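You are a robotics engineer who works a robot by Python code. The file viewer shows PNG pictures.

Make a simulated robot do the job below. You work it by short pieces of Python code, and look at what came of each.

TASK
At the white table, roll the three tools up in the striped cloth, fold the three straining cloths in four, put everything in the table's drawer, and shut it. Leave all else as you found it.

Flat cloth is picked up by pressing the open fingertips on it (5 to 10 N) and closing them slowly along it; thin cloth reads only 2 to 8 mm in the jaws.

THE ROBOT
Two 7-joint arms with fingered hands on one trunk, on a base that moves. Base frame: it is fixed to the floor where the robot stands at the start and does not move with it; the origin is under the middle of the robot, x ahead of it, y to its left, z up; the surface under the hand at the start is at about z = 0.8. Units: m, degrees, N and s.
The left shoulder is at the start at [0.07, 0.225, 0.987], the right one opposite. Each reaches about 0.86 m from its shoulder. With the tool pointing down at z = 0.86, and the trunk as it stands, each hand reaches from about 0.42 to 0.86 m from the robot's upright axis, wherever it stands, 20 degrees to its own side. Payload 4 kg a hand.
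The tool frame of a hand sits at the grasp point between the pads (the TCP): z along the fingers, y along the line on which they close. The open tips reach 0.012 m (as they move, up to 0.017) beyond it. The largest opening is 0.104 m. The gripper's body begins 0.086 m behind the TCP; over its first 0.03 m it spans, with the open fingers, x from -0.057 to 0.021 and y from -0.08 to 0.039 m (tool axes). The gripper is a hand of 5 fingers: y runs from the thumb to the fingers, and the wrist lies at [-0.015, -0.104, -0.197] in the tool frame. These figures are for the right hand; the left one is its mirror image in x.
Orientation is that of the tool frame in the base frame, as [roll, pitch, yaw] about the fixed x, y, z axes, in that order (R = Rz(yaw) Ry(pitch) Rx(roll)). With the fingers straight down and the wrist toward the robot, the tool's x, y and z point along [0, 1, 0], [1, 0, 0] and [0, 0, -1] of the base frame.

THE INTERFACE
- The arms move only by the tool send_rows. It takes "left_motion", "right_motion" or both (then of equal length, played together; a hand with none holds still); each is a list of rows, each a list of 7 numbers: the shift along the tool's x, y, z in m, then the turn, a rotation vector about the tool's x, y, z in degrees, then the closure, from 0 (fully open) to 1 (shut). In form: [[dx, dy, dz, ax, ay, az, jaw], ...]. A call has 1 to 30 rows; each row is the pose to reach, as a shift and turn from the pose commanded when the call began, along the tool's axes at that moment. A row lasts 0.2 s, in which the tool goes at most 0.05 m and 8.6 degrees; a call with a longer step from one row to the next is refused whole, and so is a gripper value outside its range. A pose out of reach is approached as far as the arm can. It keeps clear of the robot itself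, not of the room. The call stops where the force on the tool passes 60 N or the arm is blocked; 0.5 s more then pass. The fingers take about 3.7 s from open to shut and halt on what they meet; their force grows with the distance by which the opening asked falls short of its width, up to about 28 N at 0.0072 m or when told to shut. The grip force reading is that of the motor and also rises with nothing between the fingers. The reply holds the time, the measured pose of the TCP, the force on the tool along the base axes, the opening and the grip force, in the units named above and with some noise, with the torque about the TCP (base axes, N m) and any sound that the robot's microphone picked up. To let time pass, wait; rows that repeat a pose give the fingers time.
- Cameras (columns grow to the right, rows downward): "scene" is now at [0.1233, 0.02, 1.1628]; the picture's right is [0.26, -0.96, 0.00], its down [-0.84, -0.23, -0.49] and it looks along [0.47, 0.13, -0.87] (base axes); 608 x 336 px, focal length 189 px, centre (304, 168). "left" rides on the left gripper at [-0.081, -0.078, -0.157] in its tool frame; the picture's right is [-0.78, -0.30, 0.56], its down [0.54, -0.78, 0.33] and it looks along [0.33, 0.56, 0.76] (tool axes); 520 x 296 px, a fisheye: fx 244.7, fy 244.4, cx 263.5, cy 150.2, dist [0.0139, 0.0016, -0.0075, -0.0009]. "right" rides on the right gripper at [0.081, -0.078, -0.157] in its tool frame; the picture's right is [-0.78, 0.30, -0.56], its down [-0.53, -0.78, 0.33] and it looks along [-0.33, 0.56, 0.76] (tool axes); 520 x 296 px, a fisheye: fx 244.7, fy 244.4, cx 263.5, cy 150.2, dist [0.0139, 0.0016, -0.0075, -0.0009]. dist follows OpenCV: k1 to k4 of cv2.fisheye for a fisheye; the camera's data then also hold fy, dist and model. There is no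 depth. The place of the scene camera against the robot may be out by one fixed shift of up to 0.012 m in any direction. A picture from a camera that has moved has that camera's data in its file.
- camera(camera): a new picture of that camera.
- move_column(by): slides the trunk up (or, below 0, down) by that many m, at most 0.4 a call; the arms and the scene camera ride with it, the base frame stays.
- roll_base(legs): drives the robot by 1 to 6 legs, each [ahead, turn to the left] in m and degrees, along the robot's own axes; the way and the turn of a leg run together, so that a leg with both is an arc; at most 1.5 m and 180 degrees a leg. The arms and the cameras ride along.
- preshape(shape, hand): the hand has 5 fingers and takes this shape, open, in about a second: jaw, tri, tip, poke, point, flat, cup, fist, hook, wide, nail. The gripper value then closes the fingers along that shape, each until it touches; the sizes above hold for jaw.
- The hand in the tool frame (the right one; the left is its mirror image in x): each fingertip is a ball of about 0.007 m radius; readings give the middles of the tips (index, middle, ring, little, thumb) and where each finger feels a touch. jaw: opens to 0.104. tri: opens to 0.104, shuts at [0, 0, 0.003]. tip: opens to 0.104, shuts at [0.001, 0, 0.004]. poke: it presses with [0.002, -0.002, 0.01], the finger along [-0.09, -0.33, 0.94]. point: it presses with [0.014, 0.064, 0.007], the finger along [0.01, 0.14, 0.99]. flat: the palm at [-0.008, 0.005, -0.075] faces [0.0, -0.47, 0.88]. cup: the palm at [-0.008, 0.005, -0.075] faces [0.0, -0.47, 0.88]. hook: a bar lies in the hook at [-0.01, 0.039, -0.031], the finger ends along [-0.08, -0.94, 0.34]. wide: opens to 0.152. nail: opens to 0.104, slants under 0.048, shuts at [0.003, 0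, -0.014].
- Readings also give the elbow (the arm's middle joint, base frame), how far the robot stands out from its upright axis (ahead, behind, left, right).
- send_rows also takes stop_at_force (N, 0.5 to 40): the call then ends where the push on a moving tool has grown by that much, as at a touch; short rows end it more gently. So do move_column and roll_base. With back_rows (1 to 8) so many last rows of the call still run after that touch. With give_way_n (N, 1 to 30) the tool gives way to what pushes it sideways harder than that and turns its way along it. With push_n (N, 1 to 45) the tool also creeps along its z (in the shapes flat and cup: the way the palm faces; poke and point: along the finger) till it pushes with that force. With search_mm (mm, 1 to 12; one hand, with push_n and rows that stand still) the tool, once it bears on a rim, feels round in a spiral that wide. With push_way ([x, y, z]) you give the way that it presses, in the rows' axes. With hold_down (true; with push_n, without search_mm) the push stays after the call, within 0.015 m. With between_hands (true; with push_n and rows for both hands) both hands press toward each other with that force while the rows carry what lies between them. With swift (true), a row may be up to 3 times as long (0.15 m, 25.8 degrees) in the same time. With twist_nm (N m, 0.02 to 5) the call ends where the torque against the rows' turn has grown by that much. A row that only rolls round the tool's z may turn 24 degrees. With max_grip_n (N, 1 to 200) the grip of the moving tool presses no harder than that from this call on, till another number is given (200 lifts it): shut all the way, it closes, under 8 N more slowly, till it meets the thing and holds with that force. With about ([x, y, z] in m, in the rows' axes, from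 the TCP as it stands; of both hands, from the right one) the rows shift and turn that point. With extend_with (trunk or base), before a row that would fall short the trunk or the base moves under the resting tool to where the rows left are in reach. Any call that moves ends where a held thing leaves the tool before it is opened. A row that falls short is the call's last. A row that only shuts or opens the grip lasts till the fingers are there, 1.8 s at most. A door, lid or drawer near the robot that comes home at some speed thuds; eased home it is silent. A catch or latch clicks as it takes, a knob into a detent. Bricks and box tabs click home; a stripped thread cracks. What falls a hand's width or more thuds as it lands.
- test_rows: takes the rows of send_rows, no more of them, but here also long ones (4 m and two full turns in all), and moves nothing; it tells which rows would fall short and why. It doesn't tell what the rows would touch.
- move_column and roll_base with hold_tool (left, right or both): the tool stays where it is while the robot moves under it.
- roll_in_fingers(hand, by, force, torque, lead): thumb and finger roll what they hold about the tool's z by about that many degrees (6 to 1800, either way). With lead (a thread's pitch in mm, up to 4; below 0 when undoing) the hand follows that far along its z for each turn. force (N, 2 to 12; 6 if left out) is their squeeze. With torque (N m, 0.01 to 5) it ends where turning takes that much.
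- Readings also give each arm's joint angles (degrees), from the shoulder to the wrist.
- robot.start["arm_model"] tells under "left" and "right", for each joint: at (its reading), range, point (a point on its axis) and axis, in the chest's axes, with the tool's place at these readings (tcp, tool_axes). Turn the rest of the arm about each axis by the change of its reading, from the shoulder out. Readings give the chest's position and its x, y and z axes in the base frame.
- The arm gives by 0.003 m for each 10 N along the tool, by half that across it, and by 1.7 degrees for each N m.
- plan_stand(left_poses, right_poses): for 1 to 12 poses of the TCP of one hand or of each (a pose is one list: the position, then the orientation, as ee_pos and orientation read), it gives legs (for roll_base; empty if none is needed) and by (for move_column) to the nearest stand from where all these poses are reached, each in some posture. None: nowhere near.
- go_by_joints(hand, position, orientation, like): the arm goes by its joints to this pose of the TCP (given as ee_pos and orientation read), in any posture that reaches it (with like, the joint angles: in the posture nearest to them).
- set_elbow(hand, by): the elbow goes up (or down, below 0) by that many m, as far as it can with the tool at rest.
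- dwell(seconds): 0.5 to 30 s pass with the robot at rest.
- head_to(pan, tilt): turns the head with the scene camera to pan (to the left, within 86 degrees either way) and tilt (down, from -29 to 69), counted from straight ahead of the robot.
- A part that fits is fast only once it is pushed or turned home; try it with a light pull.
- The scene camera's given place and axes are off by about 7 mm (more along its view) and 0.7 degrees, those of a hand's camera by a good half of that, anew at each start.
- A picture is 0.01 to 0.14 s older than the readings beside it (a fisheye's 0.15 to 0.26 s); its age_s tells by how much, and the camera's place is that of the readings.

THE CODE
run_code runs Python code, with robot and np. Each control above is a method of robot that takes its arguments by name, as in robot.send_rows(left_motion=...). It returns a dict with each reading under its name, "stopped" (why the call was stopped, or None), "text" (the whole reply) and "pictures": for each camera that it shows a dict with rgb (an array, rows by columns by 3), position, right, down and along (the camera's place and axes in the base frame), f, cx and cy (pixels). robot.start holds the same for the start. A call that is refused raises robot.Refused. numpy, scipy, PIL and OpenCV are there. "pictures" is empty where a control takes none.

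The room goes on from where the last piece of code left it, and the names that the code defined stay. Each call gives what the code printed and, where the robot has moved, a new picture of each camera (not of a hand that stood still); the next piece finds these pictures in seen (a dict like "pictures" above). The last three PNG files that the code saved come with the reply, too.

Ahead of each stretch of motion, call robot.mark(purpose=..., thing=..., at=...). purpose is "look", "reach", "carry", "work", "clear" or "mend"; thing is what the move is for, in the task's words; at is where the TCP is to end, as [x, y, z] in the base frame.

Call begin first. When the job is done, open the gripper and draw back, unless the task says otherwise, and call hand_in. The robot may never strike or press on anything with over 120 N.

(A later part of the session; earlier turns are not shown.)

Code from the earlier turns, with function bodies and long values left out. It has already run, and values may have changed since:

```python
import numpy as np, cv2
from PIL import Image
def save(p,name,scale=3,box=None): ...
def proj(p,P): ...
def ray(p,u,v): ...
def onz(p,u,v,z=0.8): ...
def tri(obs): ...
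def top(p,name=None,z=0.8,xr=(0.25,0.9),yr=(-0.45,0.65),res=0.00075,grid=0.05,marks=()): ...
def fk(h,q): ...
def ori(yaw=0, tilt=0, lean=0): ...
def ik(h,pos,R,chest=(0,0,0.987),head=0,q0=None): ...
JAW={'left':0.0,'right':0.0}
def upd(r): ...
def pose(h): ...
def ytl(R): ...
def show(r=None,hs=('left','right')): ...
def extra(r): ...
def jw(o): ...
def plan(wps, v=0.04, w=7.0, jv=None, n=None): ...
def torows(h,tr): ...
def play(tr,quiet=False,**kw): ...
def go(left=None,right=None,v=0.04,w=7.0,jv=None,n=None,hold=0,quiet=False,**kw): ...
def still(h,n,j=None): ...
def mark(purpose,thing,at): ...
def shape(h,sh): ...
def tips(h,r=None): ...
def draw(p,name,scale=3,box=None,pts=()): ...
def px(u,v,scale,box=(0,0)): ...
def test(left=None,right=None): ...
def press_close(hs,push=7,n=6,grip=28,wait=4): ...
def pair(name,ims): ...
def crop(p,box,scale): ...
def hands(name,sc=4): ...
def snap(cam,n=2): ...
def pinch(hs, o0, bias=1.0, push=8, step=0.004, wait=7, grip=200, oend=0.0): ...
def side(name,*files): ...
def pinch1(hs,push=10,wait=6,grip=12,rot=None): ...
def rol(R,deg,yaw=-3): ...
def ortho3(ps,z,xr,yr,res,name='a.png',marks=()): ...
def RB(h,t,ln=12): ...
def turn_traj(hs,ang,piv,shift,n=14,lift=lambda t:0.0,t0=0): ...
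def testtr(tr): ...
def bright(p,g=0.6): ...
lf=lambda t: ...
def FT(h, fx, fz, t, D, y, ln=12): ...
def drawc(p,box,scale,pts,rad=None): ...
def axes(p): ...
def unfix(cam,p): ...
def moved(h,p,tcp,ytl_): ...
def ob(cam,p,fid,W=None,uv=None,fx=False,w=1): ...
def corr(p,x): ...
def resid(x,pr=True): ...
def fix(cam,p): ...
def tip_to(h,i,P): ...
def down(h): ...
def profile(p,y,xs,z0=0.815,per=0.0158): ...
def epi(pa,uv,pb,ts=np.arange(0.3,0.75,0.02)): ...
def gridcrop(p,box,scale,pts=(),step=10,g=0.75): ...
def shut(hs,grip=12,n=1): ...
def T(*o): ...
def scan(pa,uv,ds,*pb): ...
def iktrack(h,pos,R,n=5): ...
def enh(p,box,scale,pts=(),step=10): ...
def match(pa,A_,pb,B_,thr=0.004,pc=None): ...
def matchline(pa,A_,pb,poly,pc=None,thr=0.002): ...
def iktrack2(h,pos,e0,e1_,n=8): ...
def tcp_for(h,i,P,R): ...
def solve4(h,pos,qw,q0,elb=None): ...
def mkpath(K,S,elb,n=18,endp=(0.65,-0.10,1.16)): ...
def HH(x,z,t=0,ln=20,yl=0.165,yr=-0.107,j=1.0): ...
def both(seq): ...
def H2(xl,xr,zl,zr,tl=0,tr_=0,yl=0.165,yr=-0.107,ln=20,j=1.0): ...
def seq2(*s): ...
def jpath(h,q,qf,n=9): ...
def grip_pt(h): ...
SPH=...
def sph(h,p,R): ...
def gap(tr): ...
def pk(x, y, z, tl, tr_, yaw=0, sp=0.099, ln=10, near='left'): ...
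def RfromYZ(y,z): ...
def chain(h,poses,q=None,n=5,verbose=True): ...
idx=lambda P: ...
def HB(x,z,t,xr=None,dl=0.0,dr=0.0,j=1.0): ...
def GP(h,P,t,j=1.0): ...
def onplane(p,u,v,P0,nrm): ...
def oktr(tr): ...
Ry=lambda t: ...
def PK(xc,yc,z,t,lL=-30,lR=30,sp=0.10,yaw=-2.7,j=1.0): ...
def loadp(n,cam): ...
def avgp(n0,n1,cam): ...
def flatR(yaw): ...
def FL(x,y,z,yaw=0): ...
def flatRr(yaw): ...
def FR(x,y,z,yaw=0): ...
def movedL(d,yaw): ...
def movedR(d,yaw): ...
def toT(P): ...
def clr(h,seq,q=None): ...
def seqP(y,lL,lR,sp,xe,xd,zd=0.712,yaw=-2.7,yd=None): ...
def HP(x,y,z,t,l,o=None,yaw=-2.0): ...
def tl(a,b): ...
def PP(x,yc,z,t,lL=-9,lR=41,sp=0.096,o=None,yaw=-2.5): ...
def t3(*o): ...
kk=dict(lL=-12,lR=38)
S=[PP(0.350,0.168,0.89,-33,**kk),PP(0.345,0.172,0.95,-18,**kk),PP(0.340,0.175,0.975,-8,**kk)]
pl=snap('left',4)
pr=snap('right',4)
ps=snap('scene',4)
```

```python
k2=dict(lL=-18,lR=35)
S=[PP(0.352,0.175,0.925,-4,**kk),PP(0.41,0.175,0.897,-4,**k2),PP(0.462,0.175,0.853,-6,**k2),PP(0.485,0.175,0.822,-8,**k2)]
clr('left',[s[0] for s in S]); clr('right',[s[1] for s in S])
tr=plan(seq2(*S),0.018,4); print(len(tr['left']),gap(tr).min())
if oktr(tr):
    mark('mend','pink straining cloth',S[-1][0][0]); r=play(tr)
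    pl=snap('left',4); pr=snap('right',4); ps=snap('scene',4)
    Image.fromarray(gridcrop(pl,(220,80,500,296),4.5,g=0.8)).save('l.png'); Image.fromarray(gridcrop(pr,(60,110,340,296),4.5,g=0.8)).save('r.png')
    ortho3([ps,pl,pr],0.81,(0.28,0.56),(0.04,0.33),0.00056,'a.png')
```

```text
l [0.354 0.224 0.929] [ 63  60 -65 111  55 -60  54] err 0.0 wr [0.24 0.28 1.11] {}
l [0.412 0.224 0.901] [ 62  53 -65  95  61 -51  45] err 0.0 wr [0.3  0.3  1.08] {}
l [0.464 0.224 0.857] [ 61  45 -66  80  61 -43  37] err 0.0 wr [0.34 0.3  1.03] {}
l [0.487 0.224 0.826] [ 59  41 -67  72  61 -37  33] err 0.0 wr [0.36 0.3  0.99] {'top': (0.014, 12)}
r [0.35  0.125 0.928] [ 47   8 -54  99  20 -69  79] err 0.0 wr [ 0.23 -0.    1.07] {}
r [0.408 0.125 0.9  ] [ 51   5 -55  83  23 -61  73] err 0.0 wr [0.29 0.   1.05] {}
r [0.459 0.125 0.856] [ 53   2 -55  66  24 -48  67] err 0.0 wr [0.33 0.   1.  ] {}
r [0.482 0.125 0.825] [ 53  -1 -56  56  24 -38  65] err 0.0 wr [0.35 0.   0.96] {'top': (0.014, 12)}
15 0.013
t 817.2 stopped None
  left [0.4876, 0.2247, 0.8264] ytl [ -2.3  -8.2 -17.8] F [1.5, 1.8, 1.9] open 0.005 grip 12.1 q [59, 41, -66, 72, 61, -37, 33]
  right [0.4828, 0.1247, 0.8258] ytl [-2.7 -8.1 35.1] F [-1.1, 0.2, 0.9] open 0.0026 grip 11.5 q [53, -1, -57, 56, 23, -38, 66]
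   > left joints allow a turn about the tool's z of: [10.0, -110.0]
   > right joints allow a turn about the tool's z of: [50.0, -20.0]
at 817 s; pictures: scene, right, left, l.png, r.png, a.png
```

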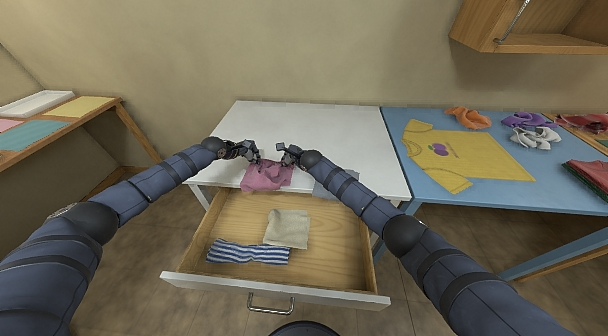

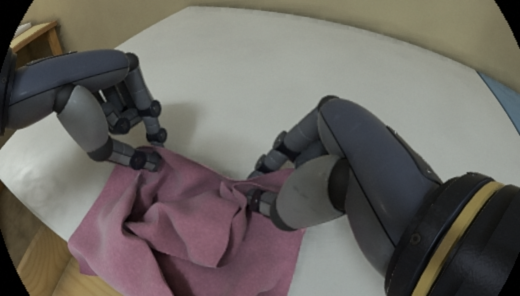

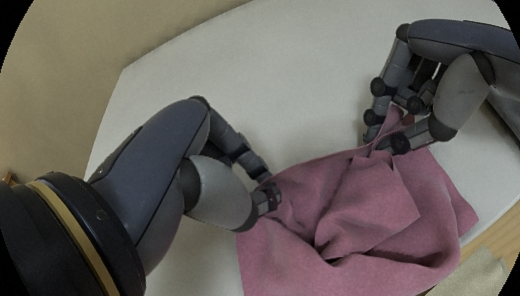

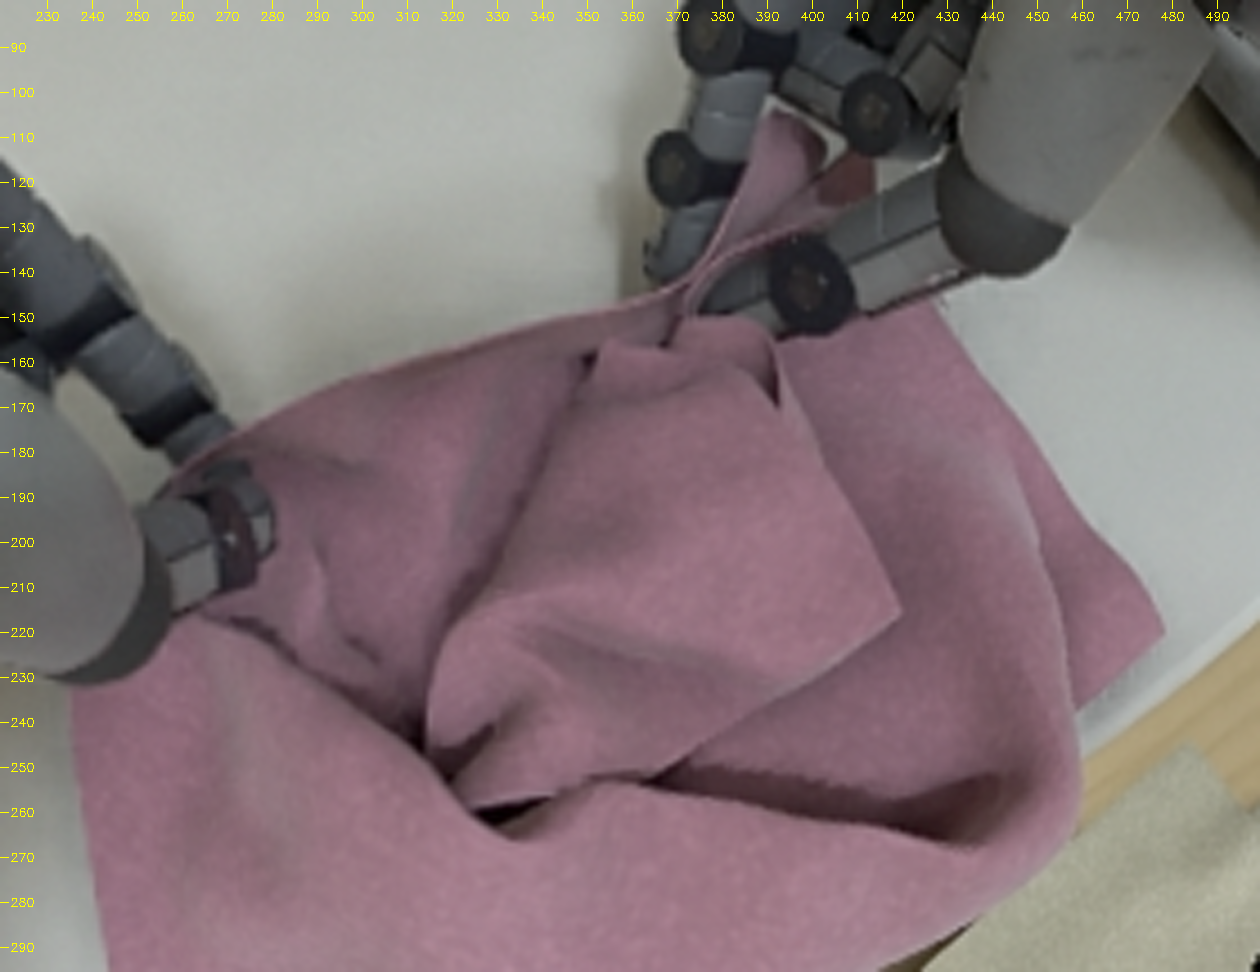

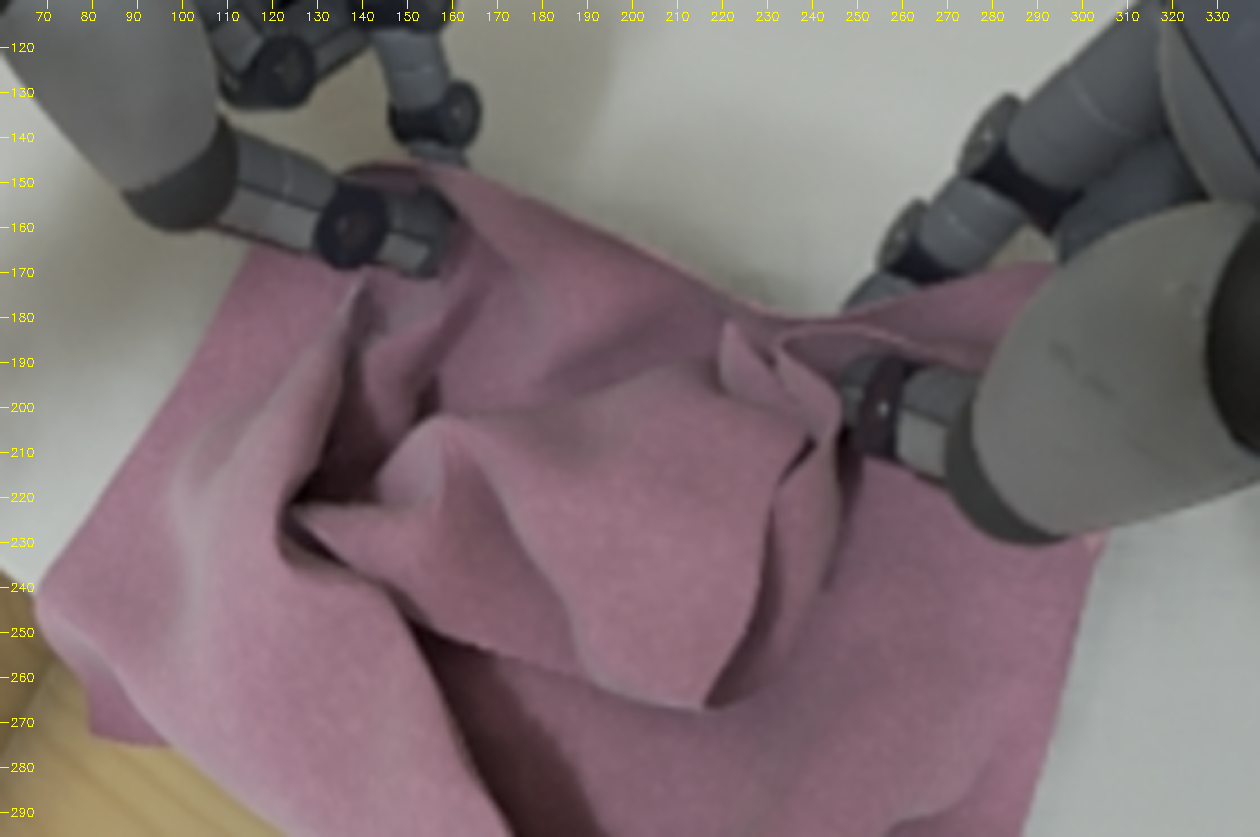

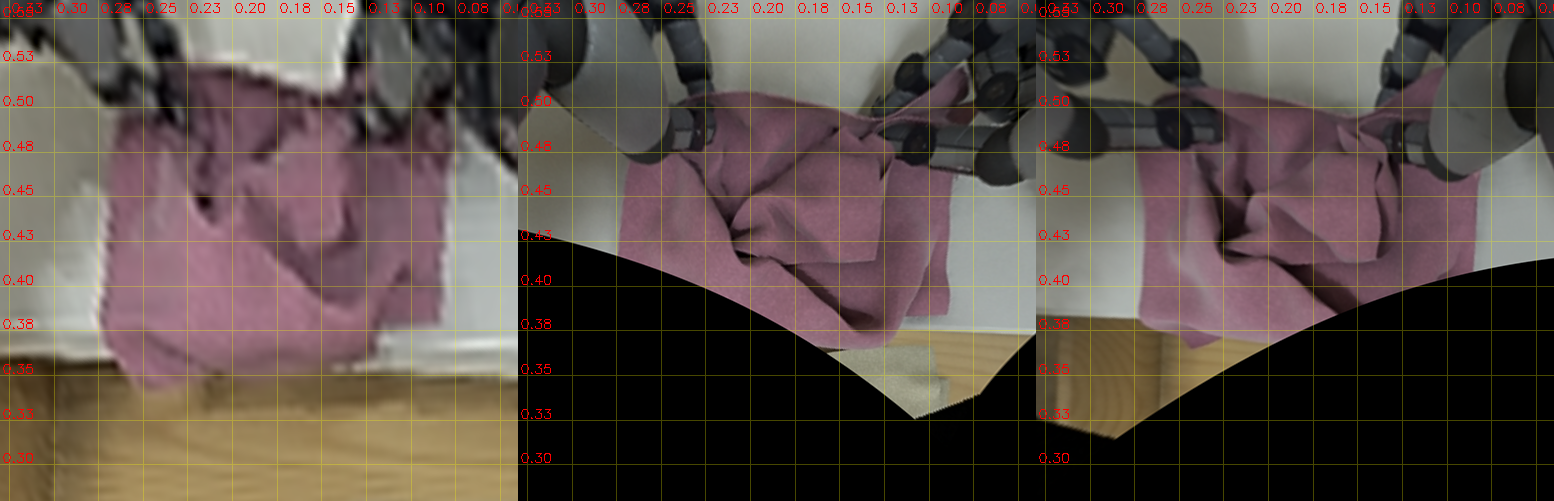

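```python
print('inner tip',t3((pl,420,215),(pr,217,267)))
print('spine/flap crossing',t3((pl,365,253),(pr,152,249)))
print('spine in',t3((pl,324,259),(pr,124,222)))
print('hump',t3((pl,322,218),(pr,157,203)))
print('hem notch',t3((pl,392,170),(pr,234,214)))
print('hem2 top',t3((pl,353,155),(pr,222,181)))
Image.fromarray(gridcrop(ps,(232,150,302,200),16,g=0.8)).save('s.png')
for z in (0.81,0.79,0.77,0.75): print(z,onz(pr,80,272,z).round(3),onz(pr,68,243,z).round(3))
for h in ('left','right'): print(tips(h).round(4)[[0,4]])
```

```text
inner tip (array([0.412, 0.136, 0.824]), array([0., 0.]))
spine/flap crossing (array([0.408, 0.183, 0.828]), array([0., 0.]))
spine in (array([0.415, 0.208, 0.837]), array([0.001, 0.001]))
hump (array([0.444, 0.198, 0.826]), array([0., 0.]))
hem notch (array([0.452, 0.136, 0.83 ]), array([0.001, 0.001]))
hem2 top (array([0.478, 0.154, 0.829]), array([0., 0.]))
0.81 [0.365 0.243 0.81 ] [0.381 0.271 0.81 ]
0.79 [0.364 0.259 0.79 ] [0.382 0.29  0.79 ]
0.77 [0.363 0.275 0.77 ] [0.383 0.309 0.77 ]
0.75 [0.362 0.291 0.75 ] [0.383 0.328 0.75 ]
[[0.493 0.222 0.825]
 [0.48  0.224 0.825]]
[[0.488 0.129 0.826]
 [0.475 0.126 0.822]]
at 817 s; pictures: s.png
```

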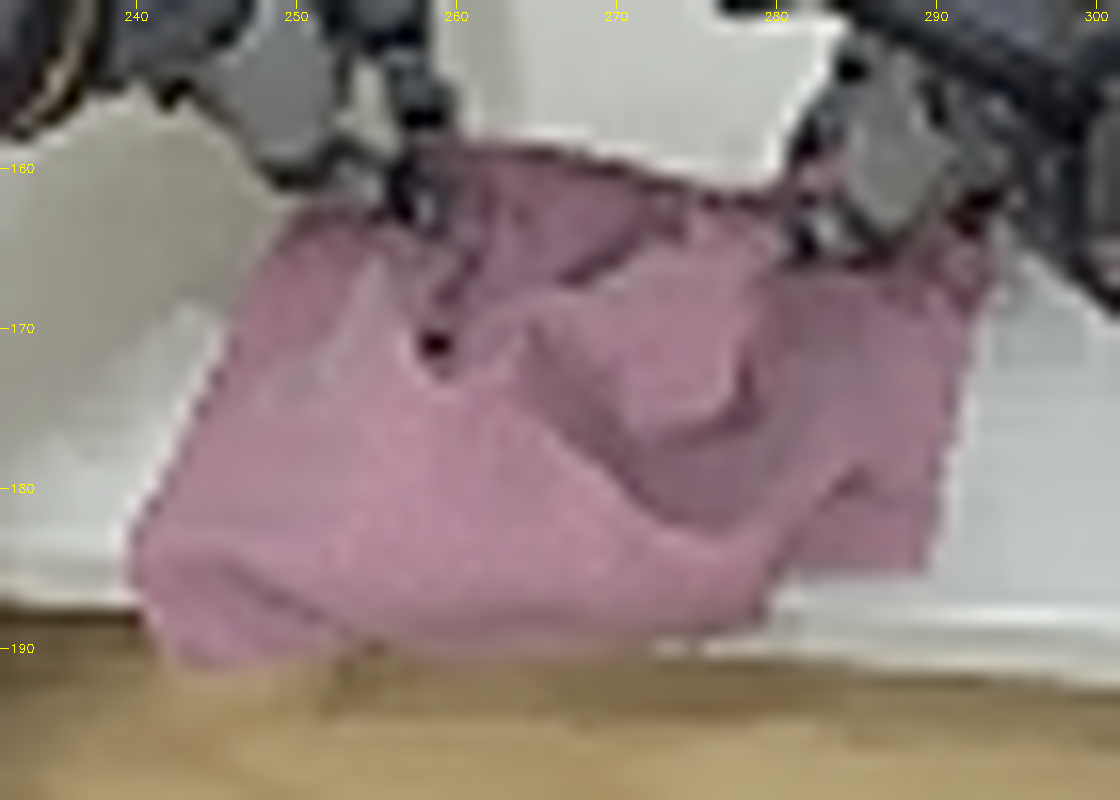

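```python
pR,RR=pose('right')
L=[HP(0.494,0.224,0.824,-8,-18,0.022),HP(0.500,0.226,0.845,-8,-20,0.024),HP(0.485,0.215,0.875,-12,-26,0.03),HP(0.425,0.156,0.868,-22,-36,0.036),HP(0.416,0.149,0.852,-22,-36,0.036)]
L2=[HP(0.417,0.149,0.829,-22,-36,0.036),HP(0.428,0.149,0.826,-22,-36,0.012)]
print(gap(dict(left=L+L2,right=[(pR,RR,1)]*7)))
clr('left',L+L2)
```

```text
[0.024 0.037 0.047 0.042 0.031 0.016 0.012]
l [0.494 0.225 0.828] [ 59  40 -66  70  62 -37  32] err 0.0 wr [0.37 0.3  0.99] {'top': (0.015, 12)}
l [0.5   0.227 0.849] [ 61  40 -65  69  66 -38  29] err 0.0 wr [0.37 0.31 1.01] {}
l [0.484 0.217 0.879] [ 59  45 -62  77  69 -34  31] err 0.0 wr [0.35 0.32 1.02] {}
l [0.424 0.158 0.871] [ 42  48 -54  94  51 -21  46] err 0.0 wr [0.28 0.29 0.97] {}
l [0.415 0.151 0.855] [ 38  47 -52  94  47 -20  48] err 0.0 wr [0.27 0.28 0.96] {}
l [0.416 0.151 0.832] [ 37  46 -53  91  46 -17  46] err 0.0 wr [0.27 0.28 0.93] {'top': (0.013, 12)}
l [0.427 0.151 0.829] [ 40  45 -56  88  49 -16  44] err 0.0 wr [0.28 0.28 0.93] {'top': (0.014, 12)}
at 817 s; pictures: none, as the robot has not moved
```

```python
mark('mend','pink straining cloth',L[-1][0])
t0=plan(dict(left=L[:1]),0.004,2,n=3); t0['left']=[(p,R,jw(.022)) for p,R,j in t0['left']]
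r=play(t0,quiet=True)
tr=plan(dict(left=L[1:]),0.02,5)
if oktr(tr): r=play(tr,stop_at_force=None) if False else play(tr)
print(tips('left').round(4)[[0,4]])
pl=snap('left',4); pr=snap('right',4); ps=snap('scene',4)
save(bright(pl,0.8),'l.png',2.6); Image.fromarray(gridcrop(pr,(60,110,340,296),4.5,g=0.8)).save('r.png')
ortho3([ps,pl,pr],0.82,(0.32,0.56),(0.06,0.30),0.00046,'a.png')
```

```text
t 820.7 stopped None
  left [0.415, 0.1511, 0.8554] ytl [ -1.6 -21.7 -36.2] F [0.3, 0.2, 1.1] open 0.036 grip 0.1 q [39, 47, -54, 94, 45, -20, 50]
   > left joints allow a turn about the tool's z of: [10.0, -170.0]
[[0.439 0.147 0.862]
 [0.393 0.15  0.844]]
at 821 s; pictures: scene, left, l.png, r.png, a.png
```

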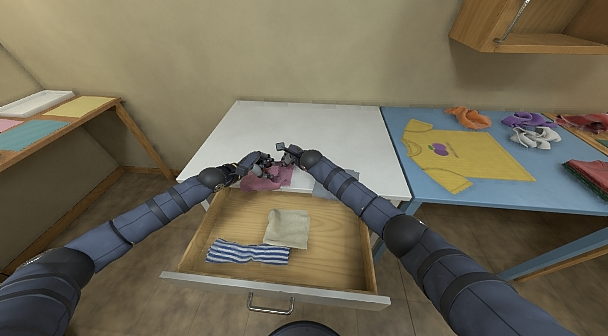

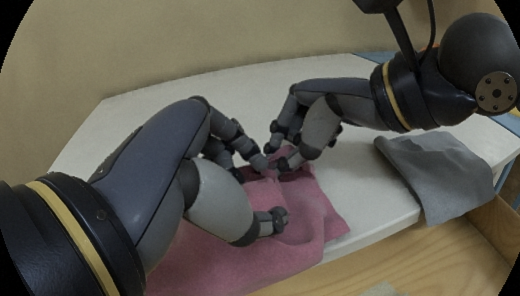

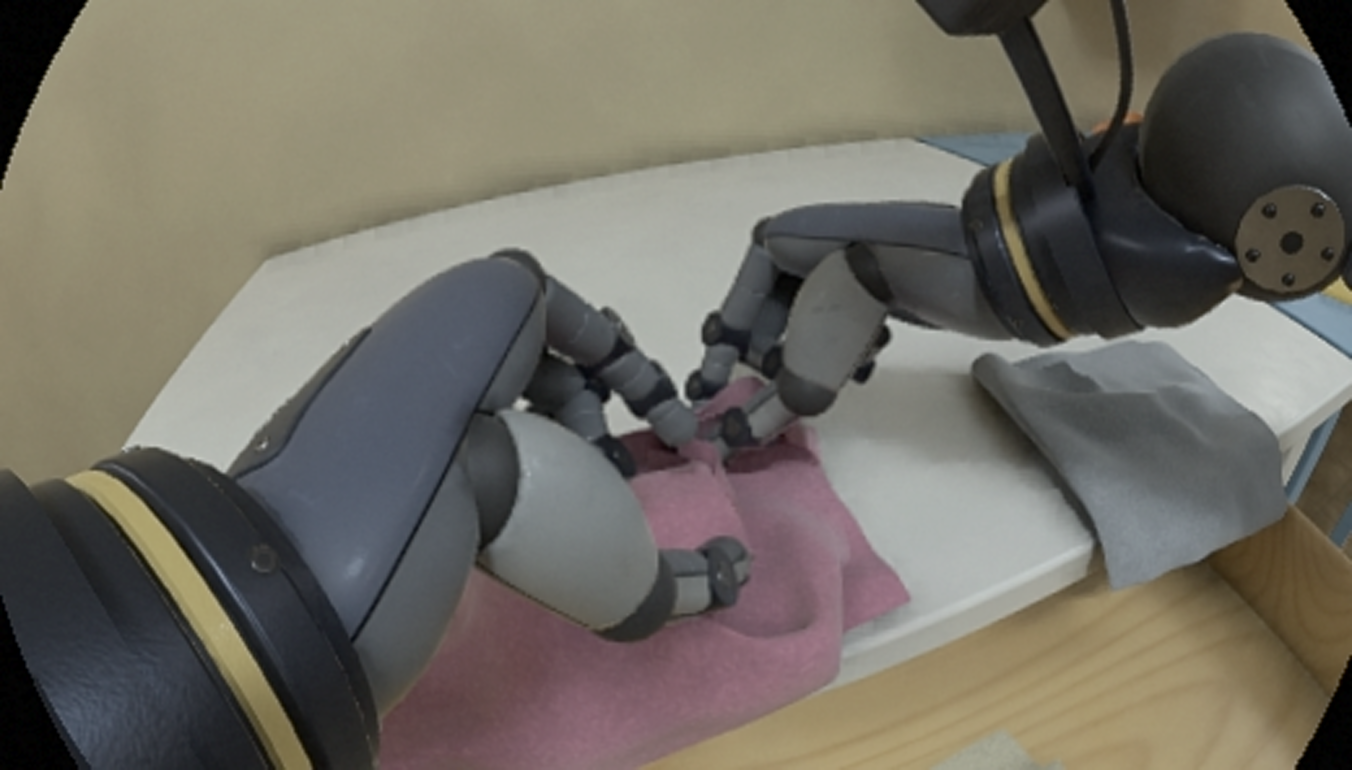

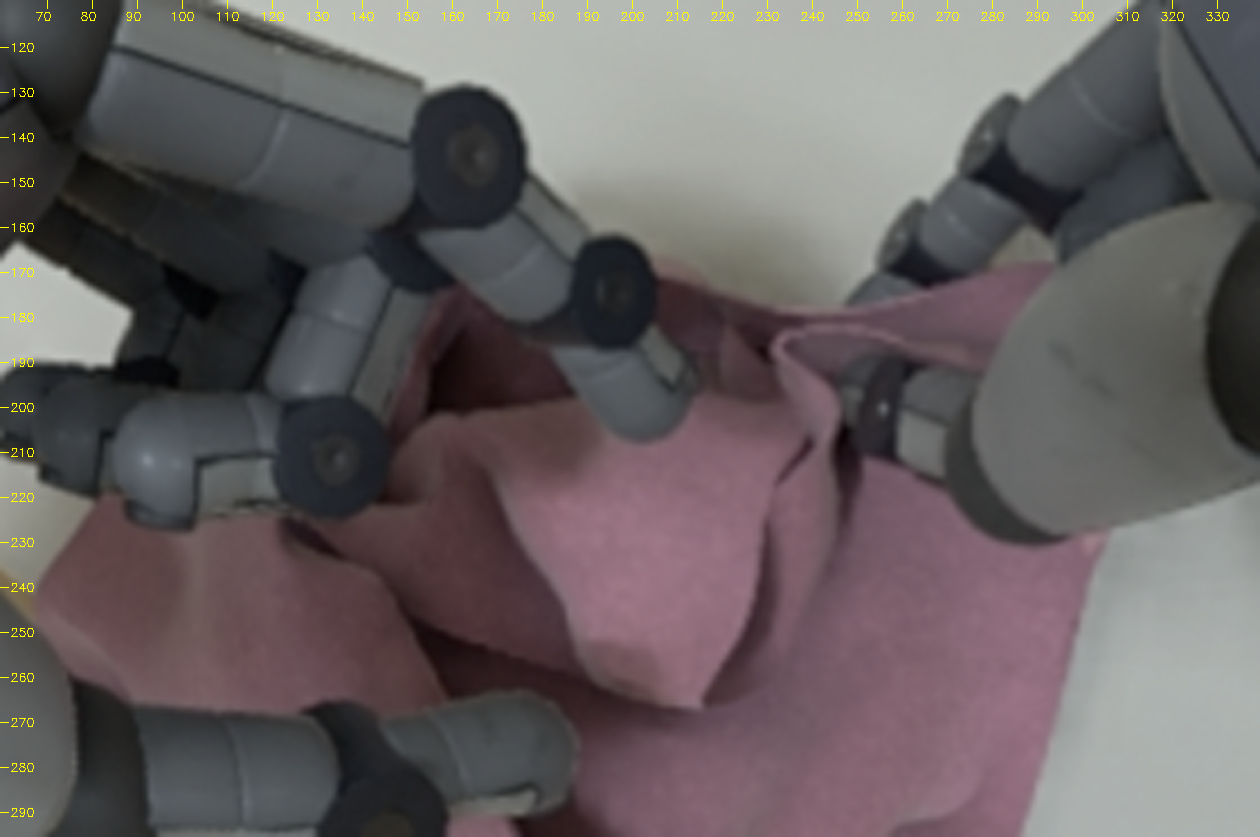

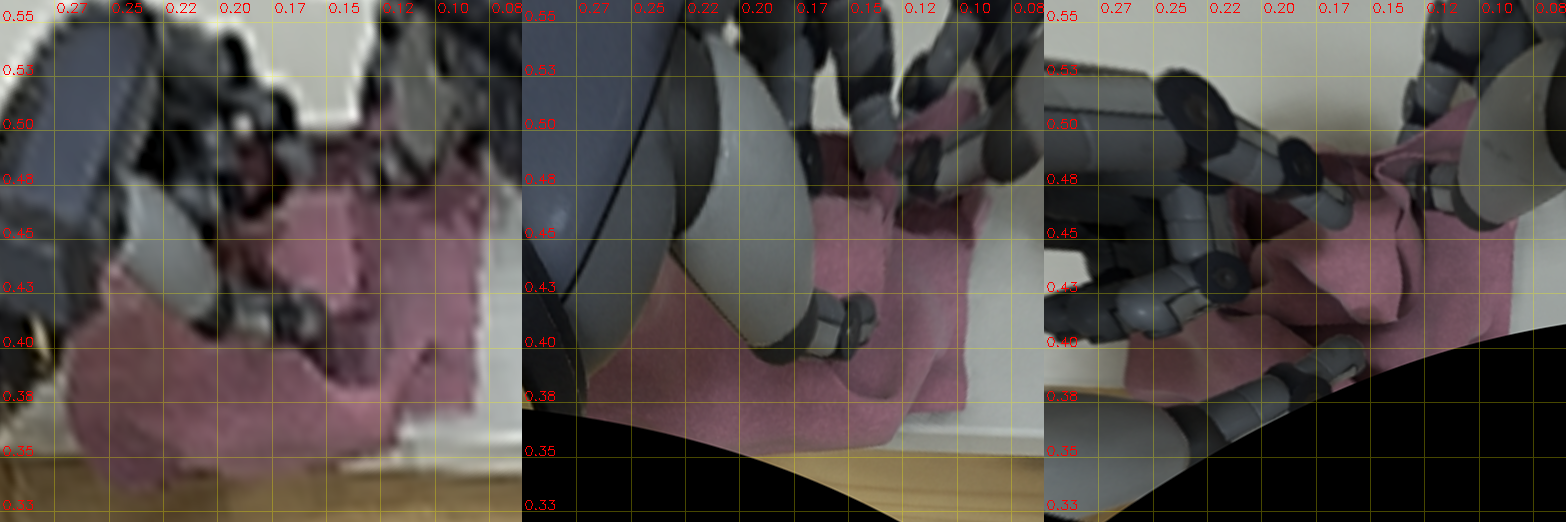

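```python
L2=[HP(0.417,0.147,0.833,-22,-36,0.036),HP(0.420,0.147,0.827,-22,-36,0.034),HP(0.428,0.147,0.826,-22,-36,0.018),HP(0.429,0.147,0.829,-22,-36,0.012)]
mark('mend','pink straining cloth',L2[-1][0])
r=go(left=L2,v=0.006,jv=0.06,stop_at_force=10); print(tips('left').round(4)[[0,4]])
if not r['stopped']: r=shut(['left'],12,2); JAW['left']=1.0
pl=snap('left',3); pr=snap('right',3)
save(bright(pl,0.8),'l.png',5,(170,110,400,296)); Image.fromarray(gridcrop(pr,(60,110,340,296),4.5,g=0.8)).save('r.png')
```

```text
t 823.3 stopped None
  left [0.4279, 0.1494, 0.8321] ytl [ -2.1 -22.2 -36.1] F [2.1, 2.0, 1.0] open 0.0106 grip 7.2 q [41, 45, -58, 88, 48, -15, 47]
   > left joints allow a turn about the tool's z of: [0.0, -190.0]
[[0.431 0.147 0.833]
 [0.421 0.148 0.829]]
t 824.2 stopped None
  left [0.4278, 0.1492, 0.8321] ytl [ -2.1 -22.2 -36.1] F [2.1, 2.1, 1.0] open 0.0066 grip 12.4 q [41, 45, -58, 88, 48, -15, 47]
   > left joints allow a turn about the tool's z of: [0.0, -190.0]
left [-0.003  0.002  0.003] [ 0.    -0.008  0.001] 0.011
at 824 s; pictures: scene, left, l.png, r.png
```

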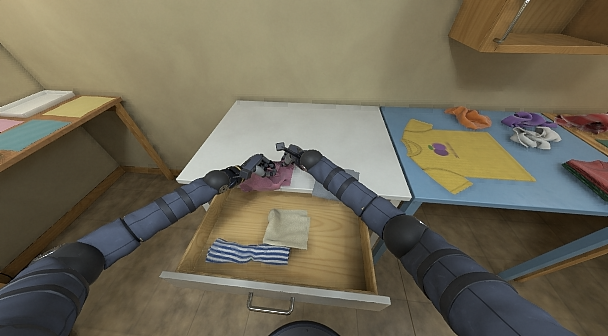

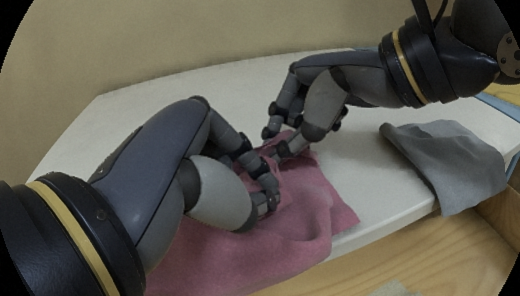

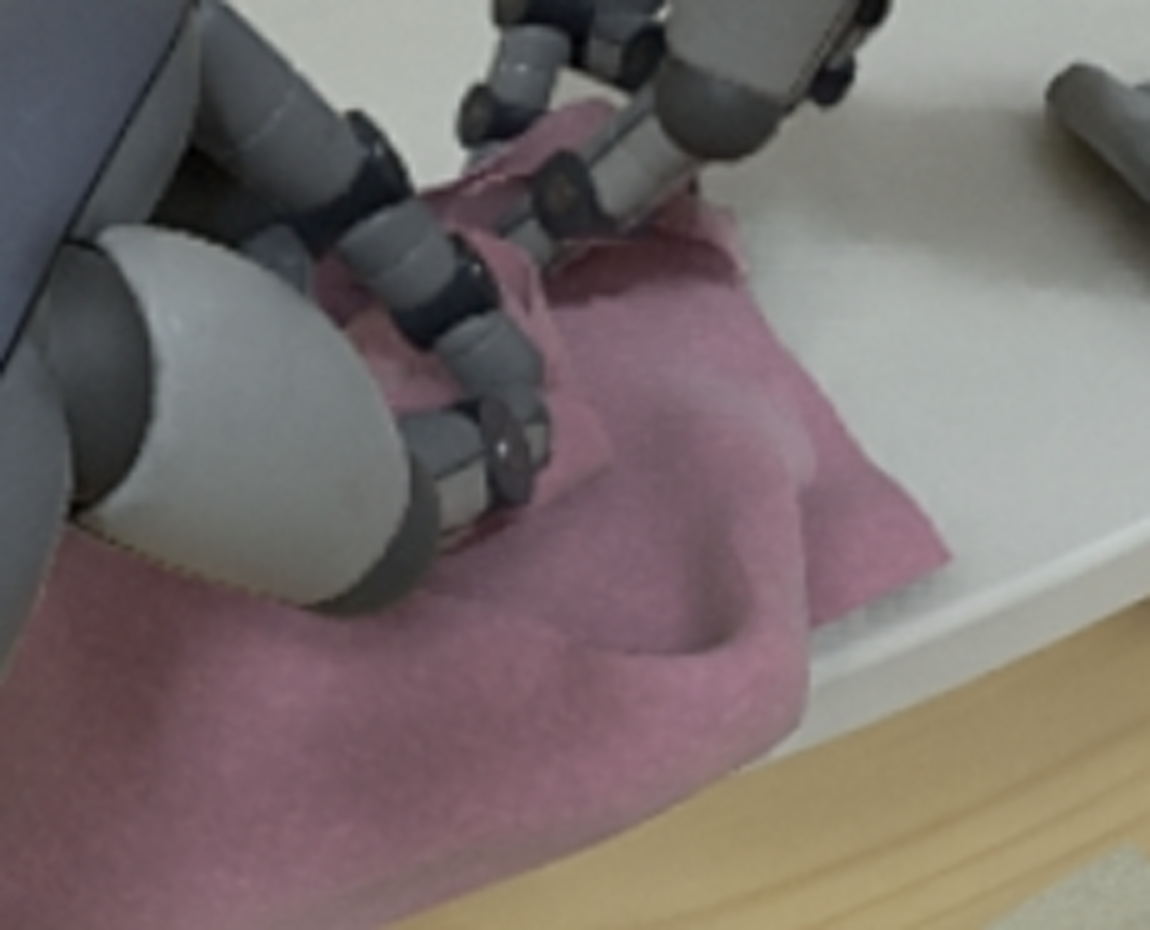

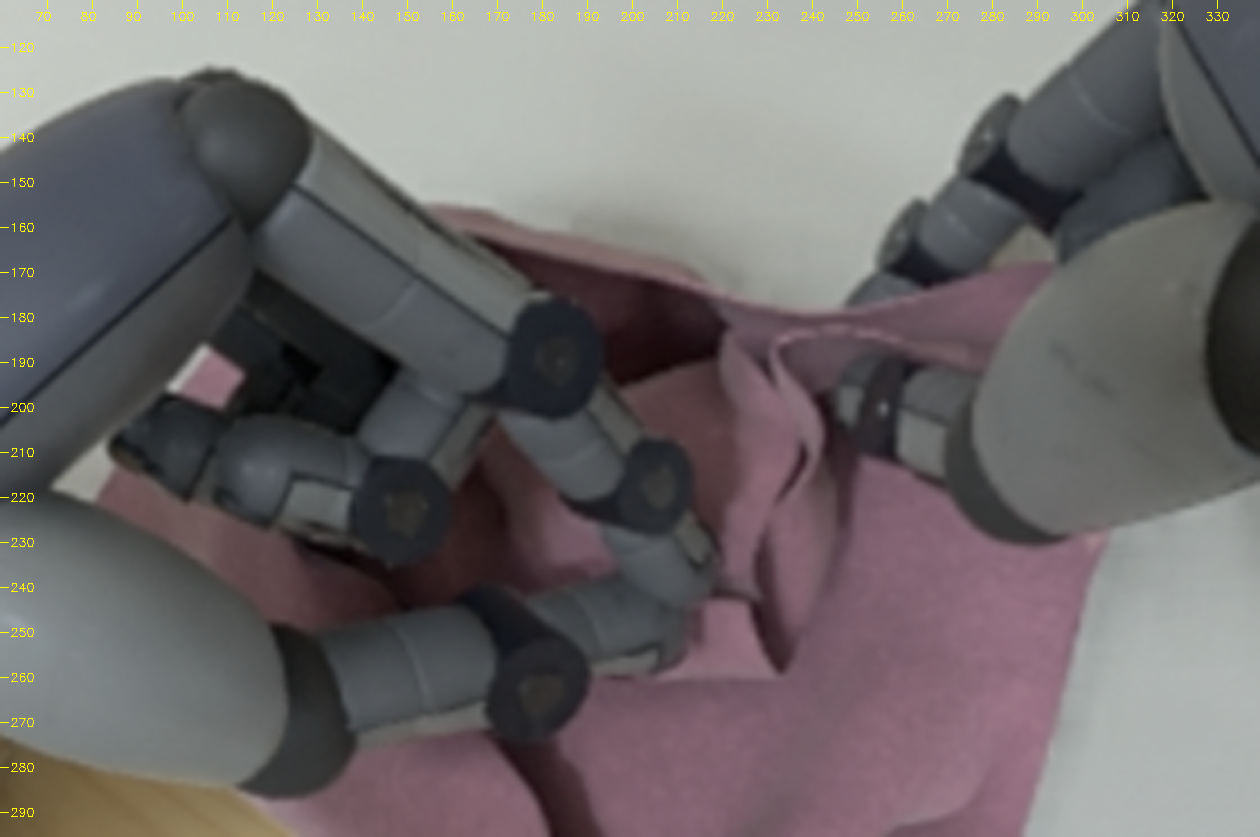

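```python
r=go(left=[HP(0.435,0.154,0.850,-22,-36)],v=0.008)
pl=snap('left',3); pr=snap('right',3)
save(bright(pl,0.8),'l.png',5,(170,110,400,296)); Image.fromarray(gridcrop(pr,(60,110,340,296),4.5,g=0.8)).save('r.png')
```

```text
t 825.3 stopped stopped in row 4 (left hand): the held thing left the tool; the commanded pose is now the measured one
  left [0.4331, 0.1556, 0.8515] ytl [ -2.  -22.1 -36.1] F [1.6, 0.0, 0.6] open 0.0 grip 0.1 q [44, 47, -59, 89, 51, -16, 46]
   > left joints allow a turn about the tool's z of: [0.0, -190.0]
   > stopped in row 4 (left hand): the held thing left the tool; the commanded pose is now the measured one
at 825 s; pictures: scene, left, l.png, r.png
```

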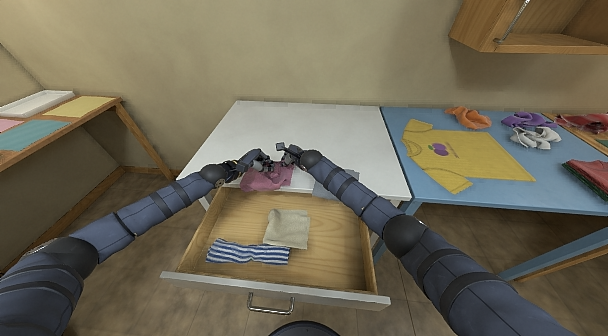

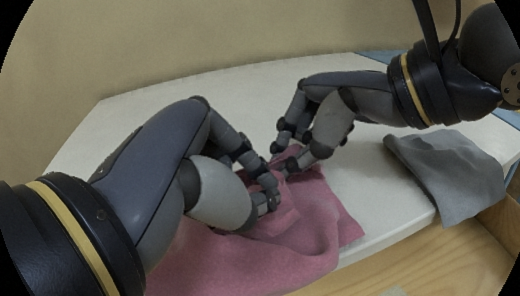

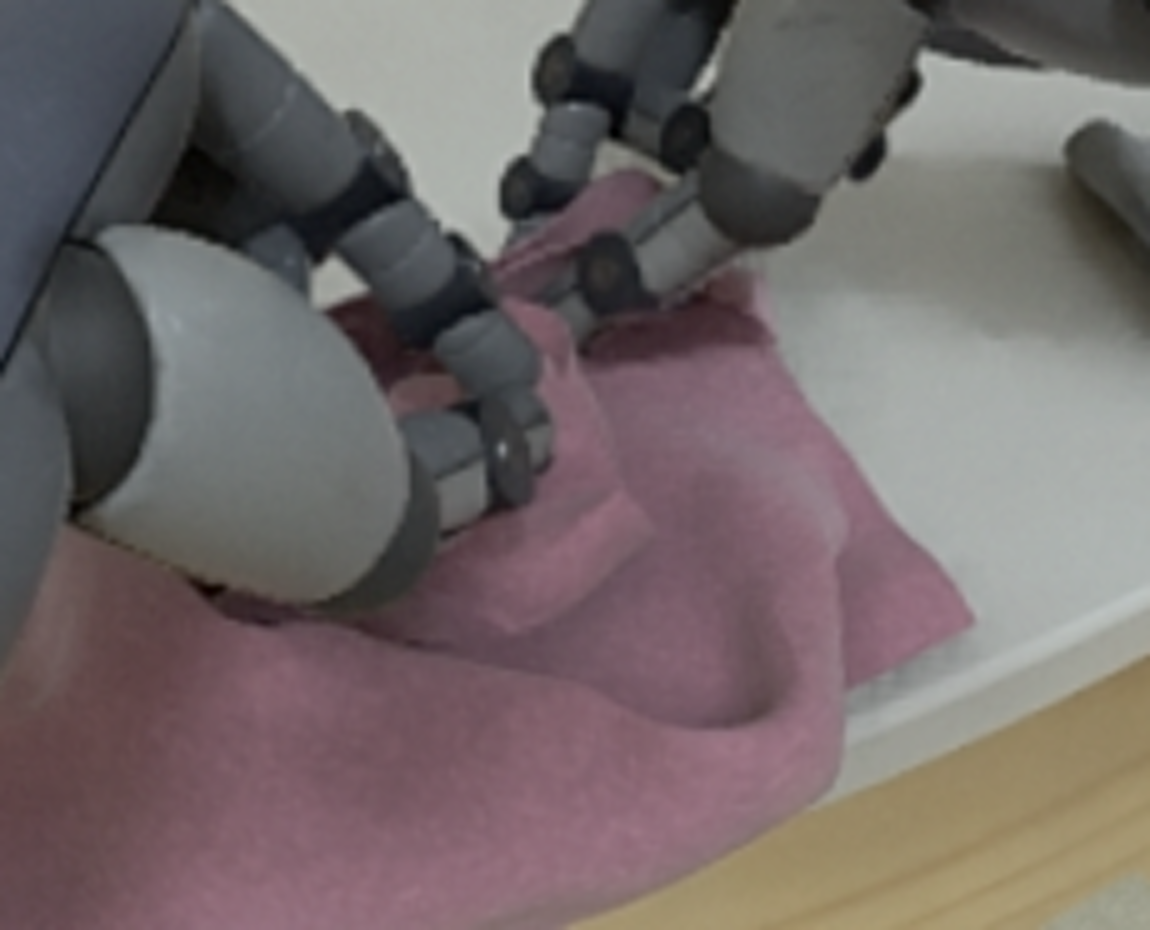

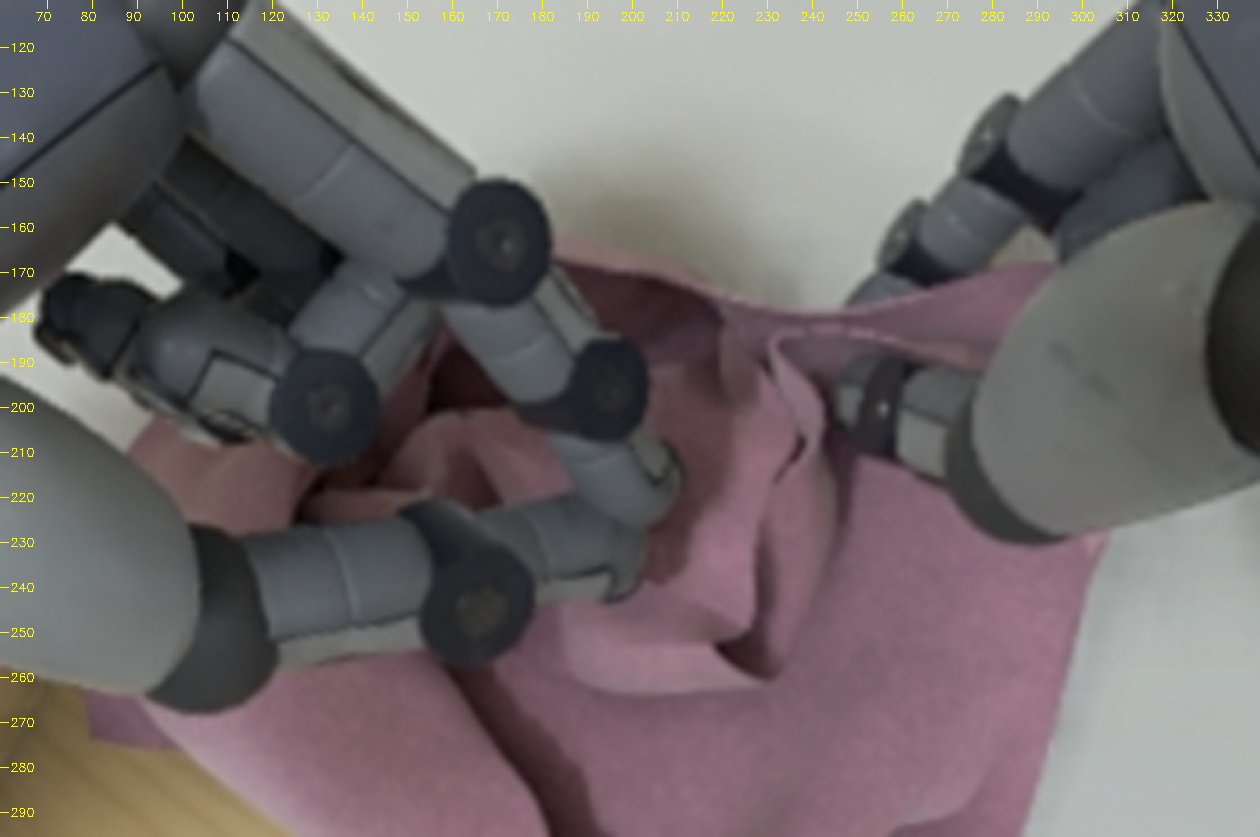

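```python
pl=snap('left',6); pr=snap('right',6)
print('tip',t3((pl,299.5,214.5),(pr,231,261)))
print('edge',t3((pl,272,236),(pr,189,260)))
print('top of tip',t3((pl,294,208),(pr,220,252)))
print('B pocket',t3((pl,308,255),(pr,197,296)))
for u in ((185,290),(175,275),(163,260)): print(u,[onz(pr,*u,z).round(3).tolist() for z in (0.81,0.82,0.83)])
Image.fromarray(gridcrop(pl,(200,180,340,280),9,g=0.7)).save('l.png'); Image.fromarray(gridcrop(pr,(130,200,270,296),9,g=0.7)).save('r.png')
```

```text
tip (array([0.423, 0.131, 0.815]), array([0.002, 0.002]))
edge (array([0.415, 0.161, 0.81 ]), array([0.002, 0.002]))
top of tip (array([0.423, 0.137, 0.828]), array([0.001, 0.001]))
B pocket (array([0.388, 0.144, 0.81 ]), array([0.002, 0.002]))
(185, 290) [[0.391, 0.155, 0.81], [0.39, 0.152, 0.82], [0.389, 0.149, 0.83]]
(175, 275) [[0.399, 0.166, 0.81], [0.398, 0.162, 0.82], [0.396, 0.159, 0.83]]
(163, 260) [[0.406, 0.179, 0.81], [0.405, 0.175, 0.82], [0.403, 0.171, 0.83]]
at 825 s; pictures: l.png, r.png
```

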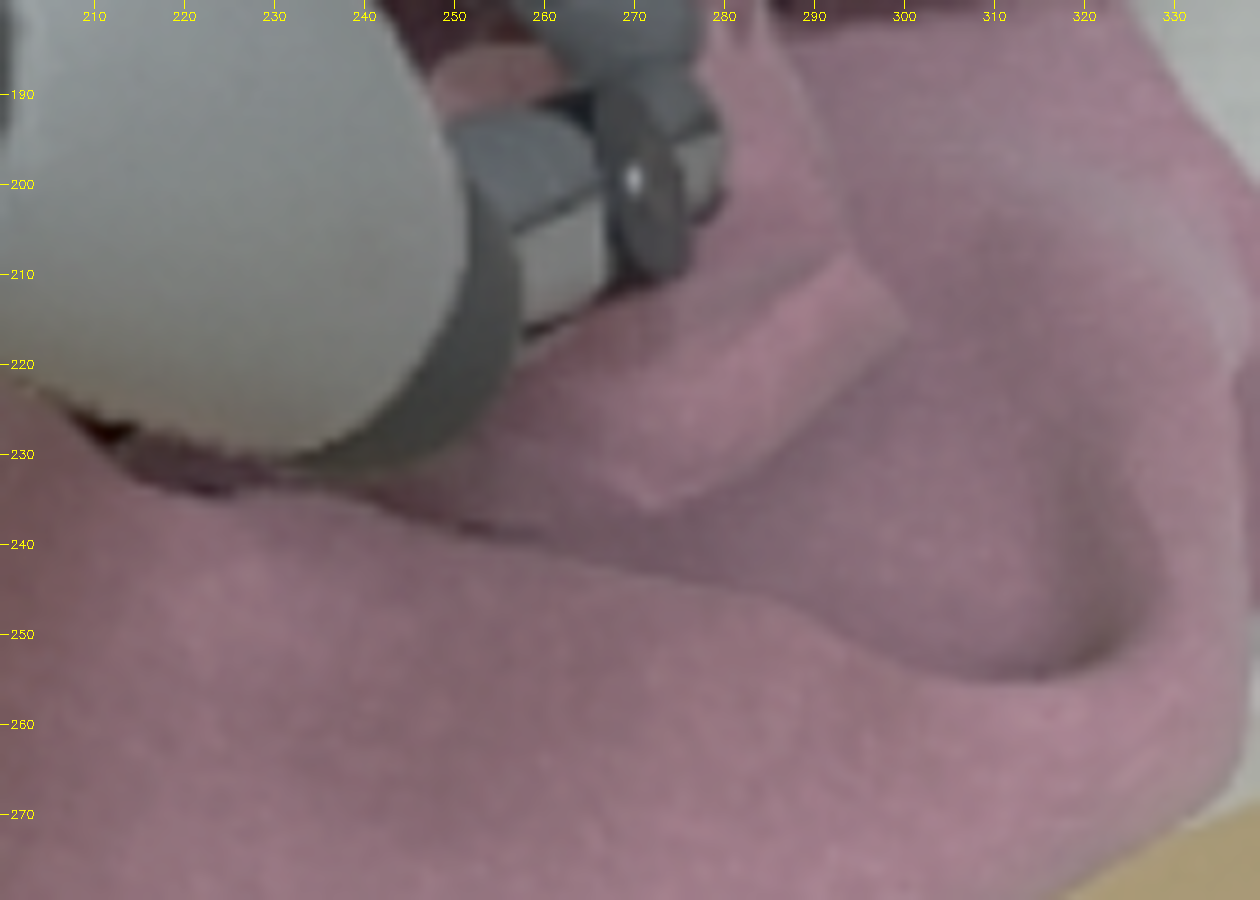

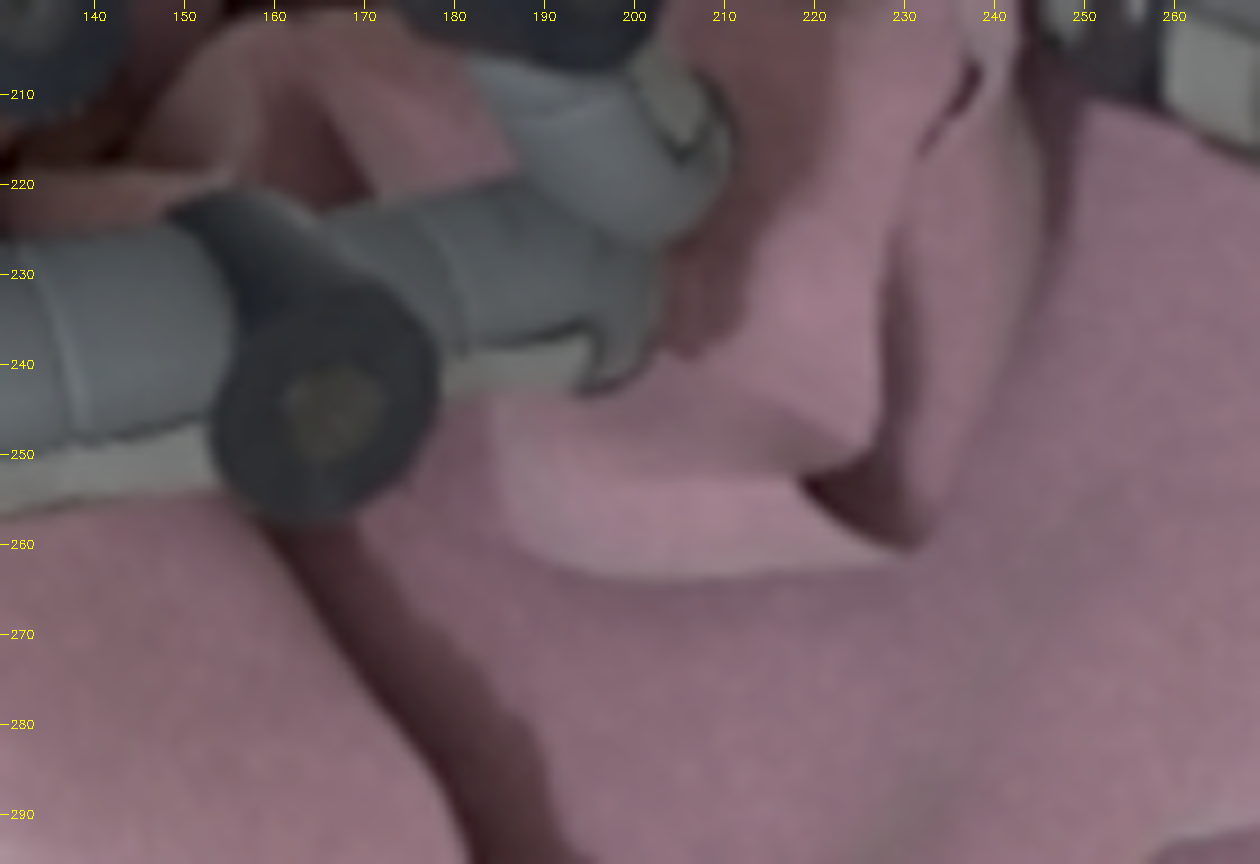

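```python
pR,RR=pose('right')
for t,l,yw_ in ((-6,-36,-2),(-6,-42,-2),(-8,-36,-15),(-10,-38,-10),(-12,-36,-8)):
    a=HP(0.428,0.148,0.814,t,l,0.034,yw_)
    A,B=sph('left',a[0],a[1]),sph('right',pR,RR); D_=np.linalg.norm(A[:,None]-B[None],axis=2)-SPH[:,3][:,None]-SPH[:,3][None]
    print(t,l,yw_,D_.min().round(3),np.unravel_index(D_.argmin(),D_.shape),D_[:6,:6].min().round(3)); clr('left',[a])
```

```text
-6 -36 -2 0.004 (np.int64(7), np.int64(9)) 0.017
l [0.428 0.15  0.817] [ 51  44 -65  83  68 -28  40] err 0.0 wr [0.31 0.28 0.96] {'top': (0.005, 12)}
-6 -42 -2 0.005 (np.int64(7), np.int64(9)) 0.034
l [0.428 0.151 0.817] [ 50  44 -65  80  83 -24  28] err 0.0 wr [0.31 0.3  0.94] {'top': (0.005, 12)}
-8 -36 -15 -0.002 (np.int64(7), np.int64(9)) 0.036
l [0.428 0.15  0.817] [ 51  41 -61  73  97 -34   1] err 0.0 wr [0.34 0.31 0.95] {'top': (0.004, 12)}
-10 -38 -10 0.0 (np.int64(7), np.int64(9)) 0.04
l [0.428 0.151 0.817] [ 50  43 -63  77  94 -27   8] err 0.0 wr [0.32 0.3  0.94] {'top': (0.003, 12)}
-12 -36 -8 0.001 (np.int64(7), np.int64(9)) 0.036
l [0.428 0.15  0.817] [ 52  45 -68  81  85 -21  19] err 0.0 wr [0.31 0.3  0.94] {'top': (0.002, 12)}
at 825 s; pictures: none, as the robot has not moved
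```

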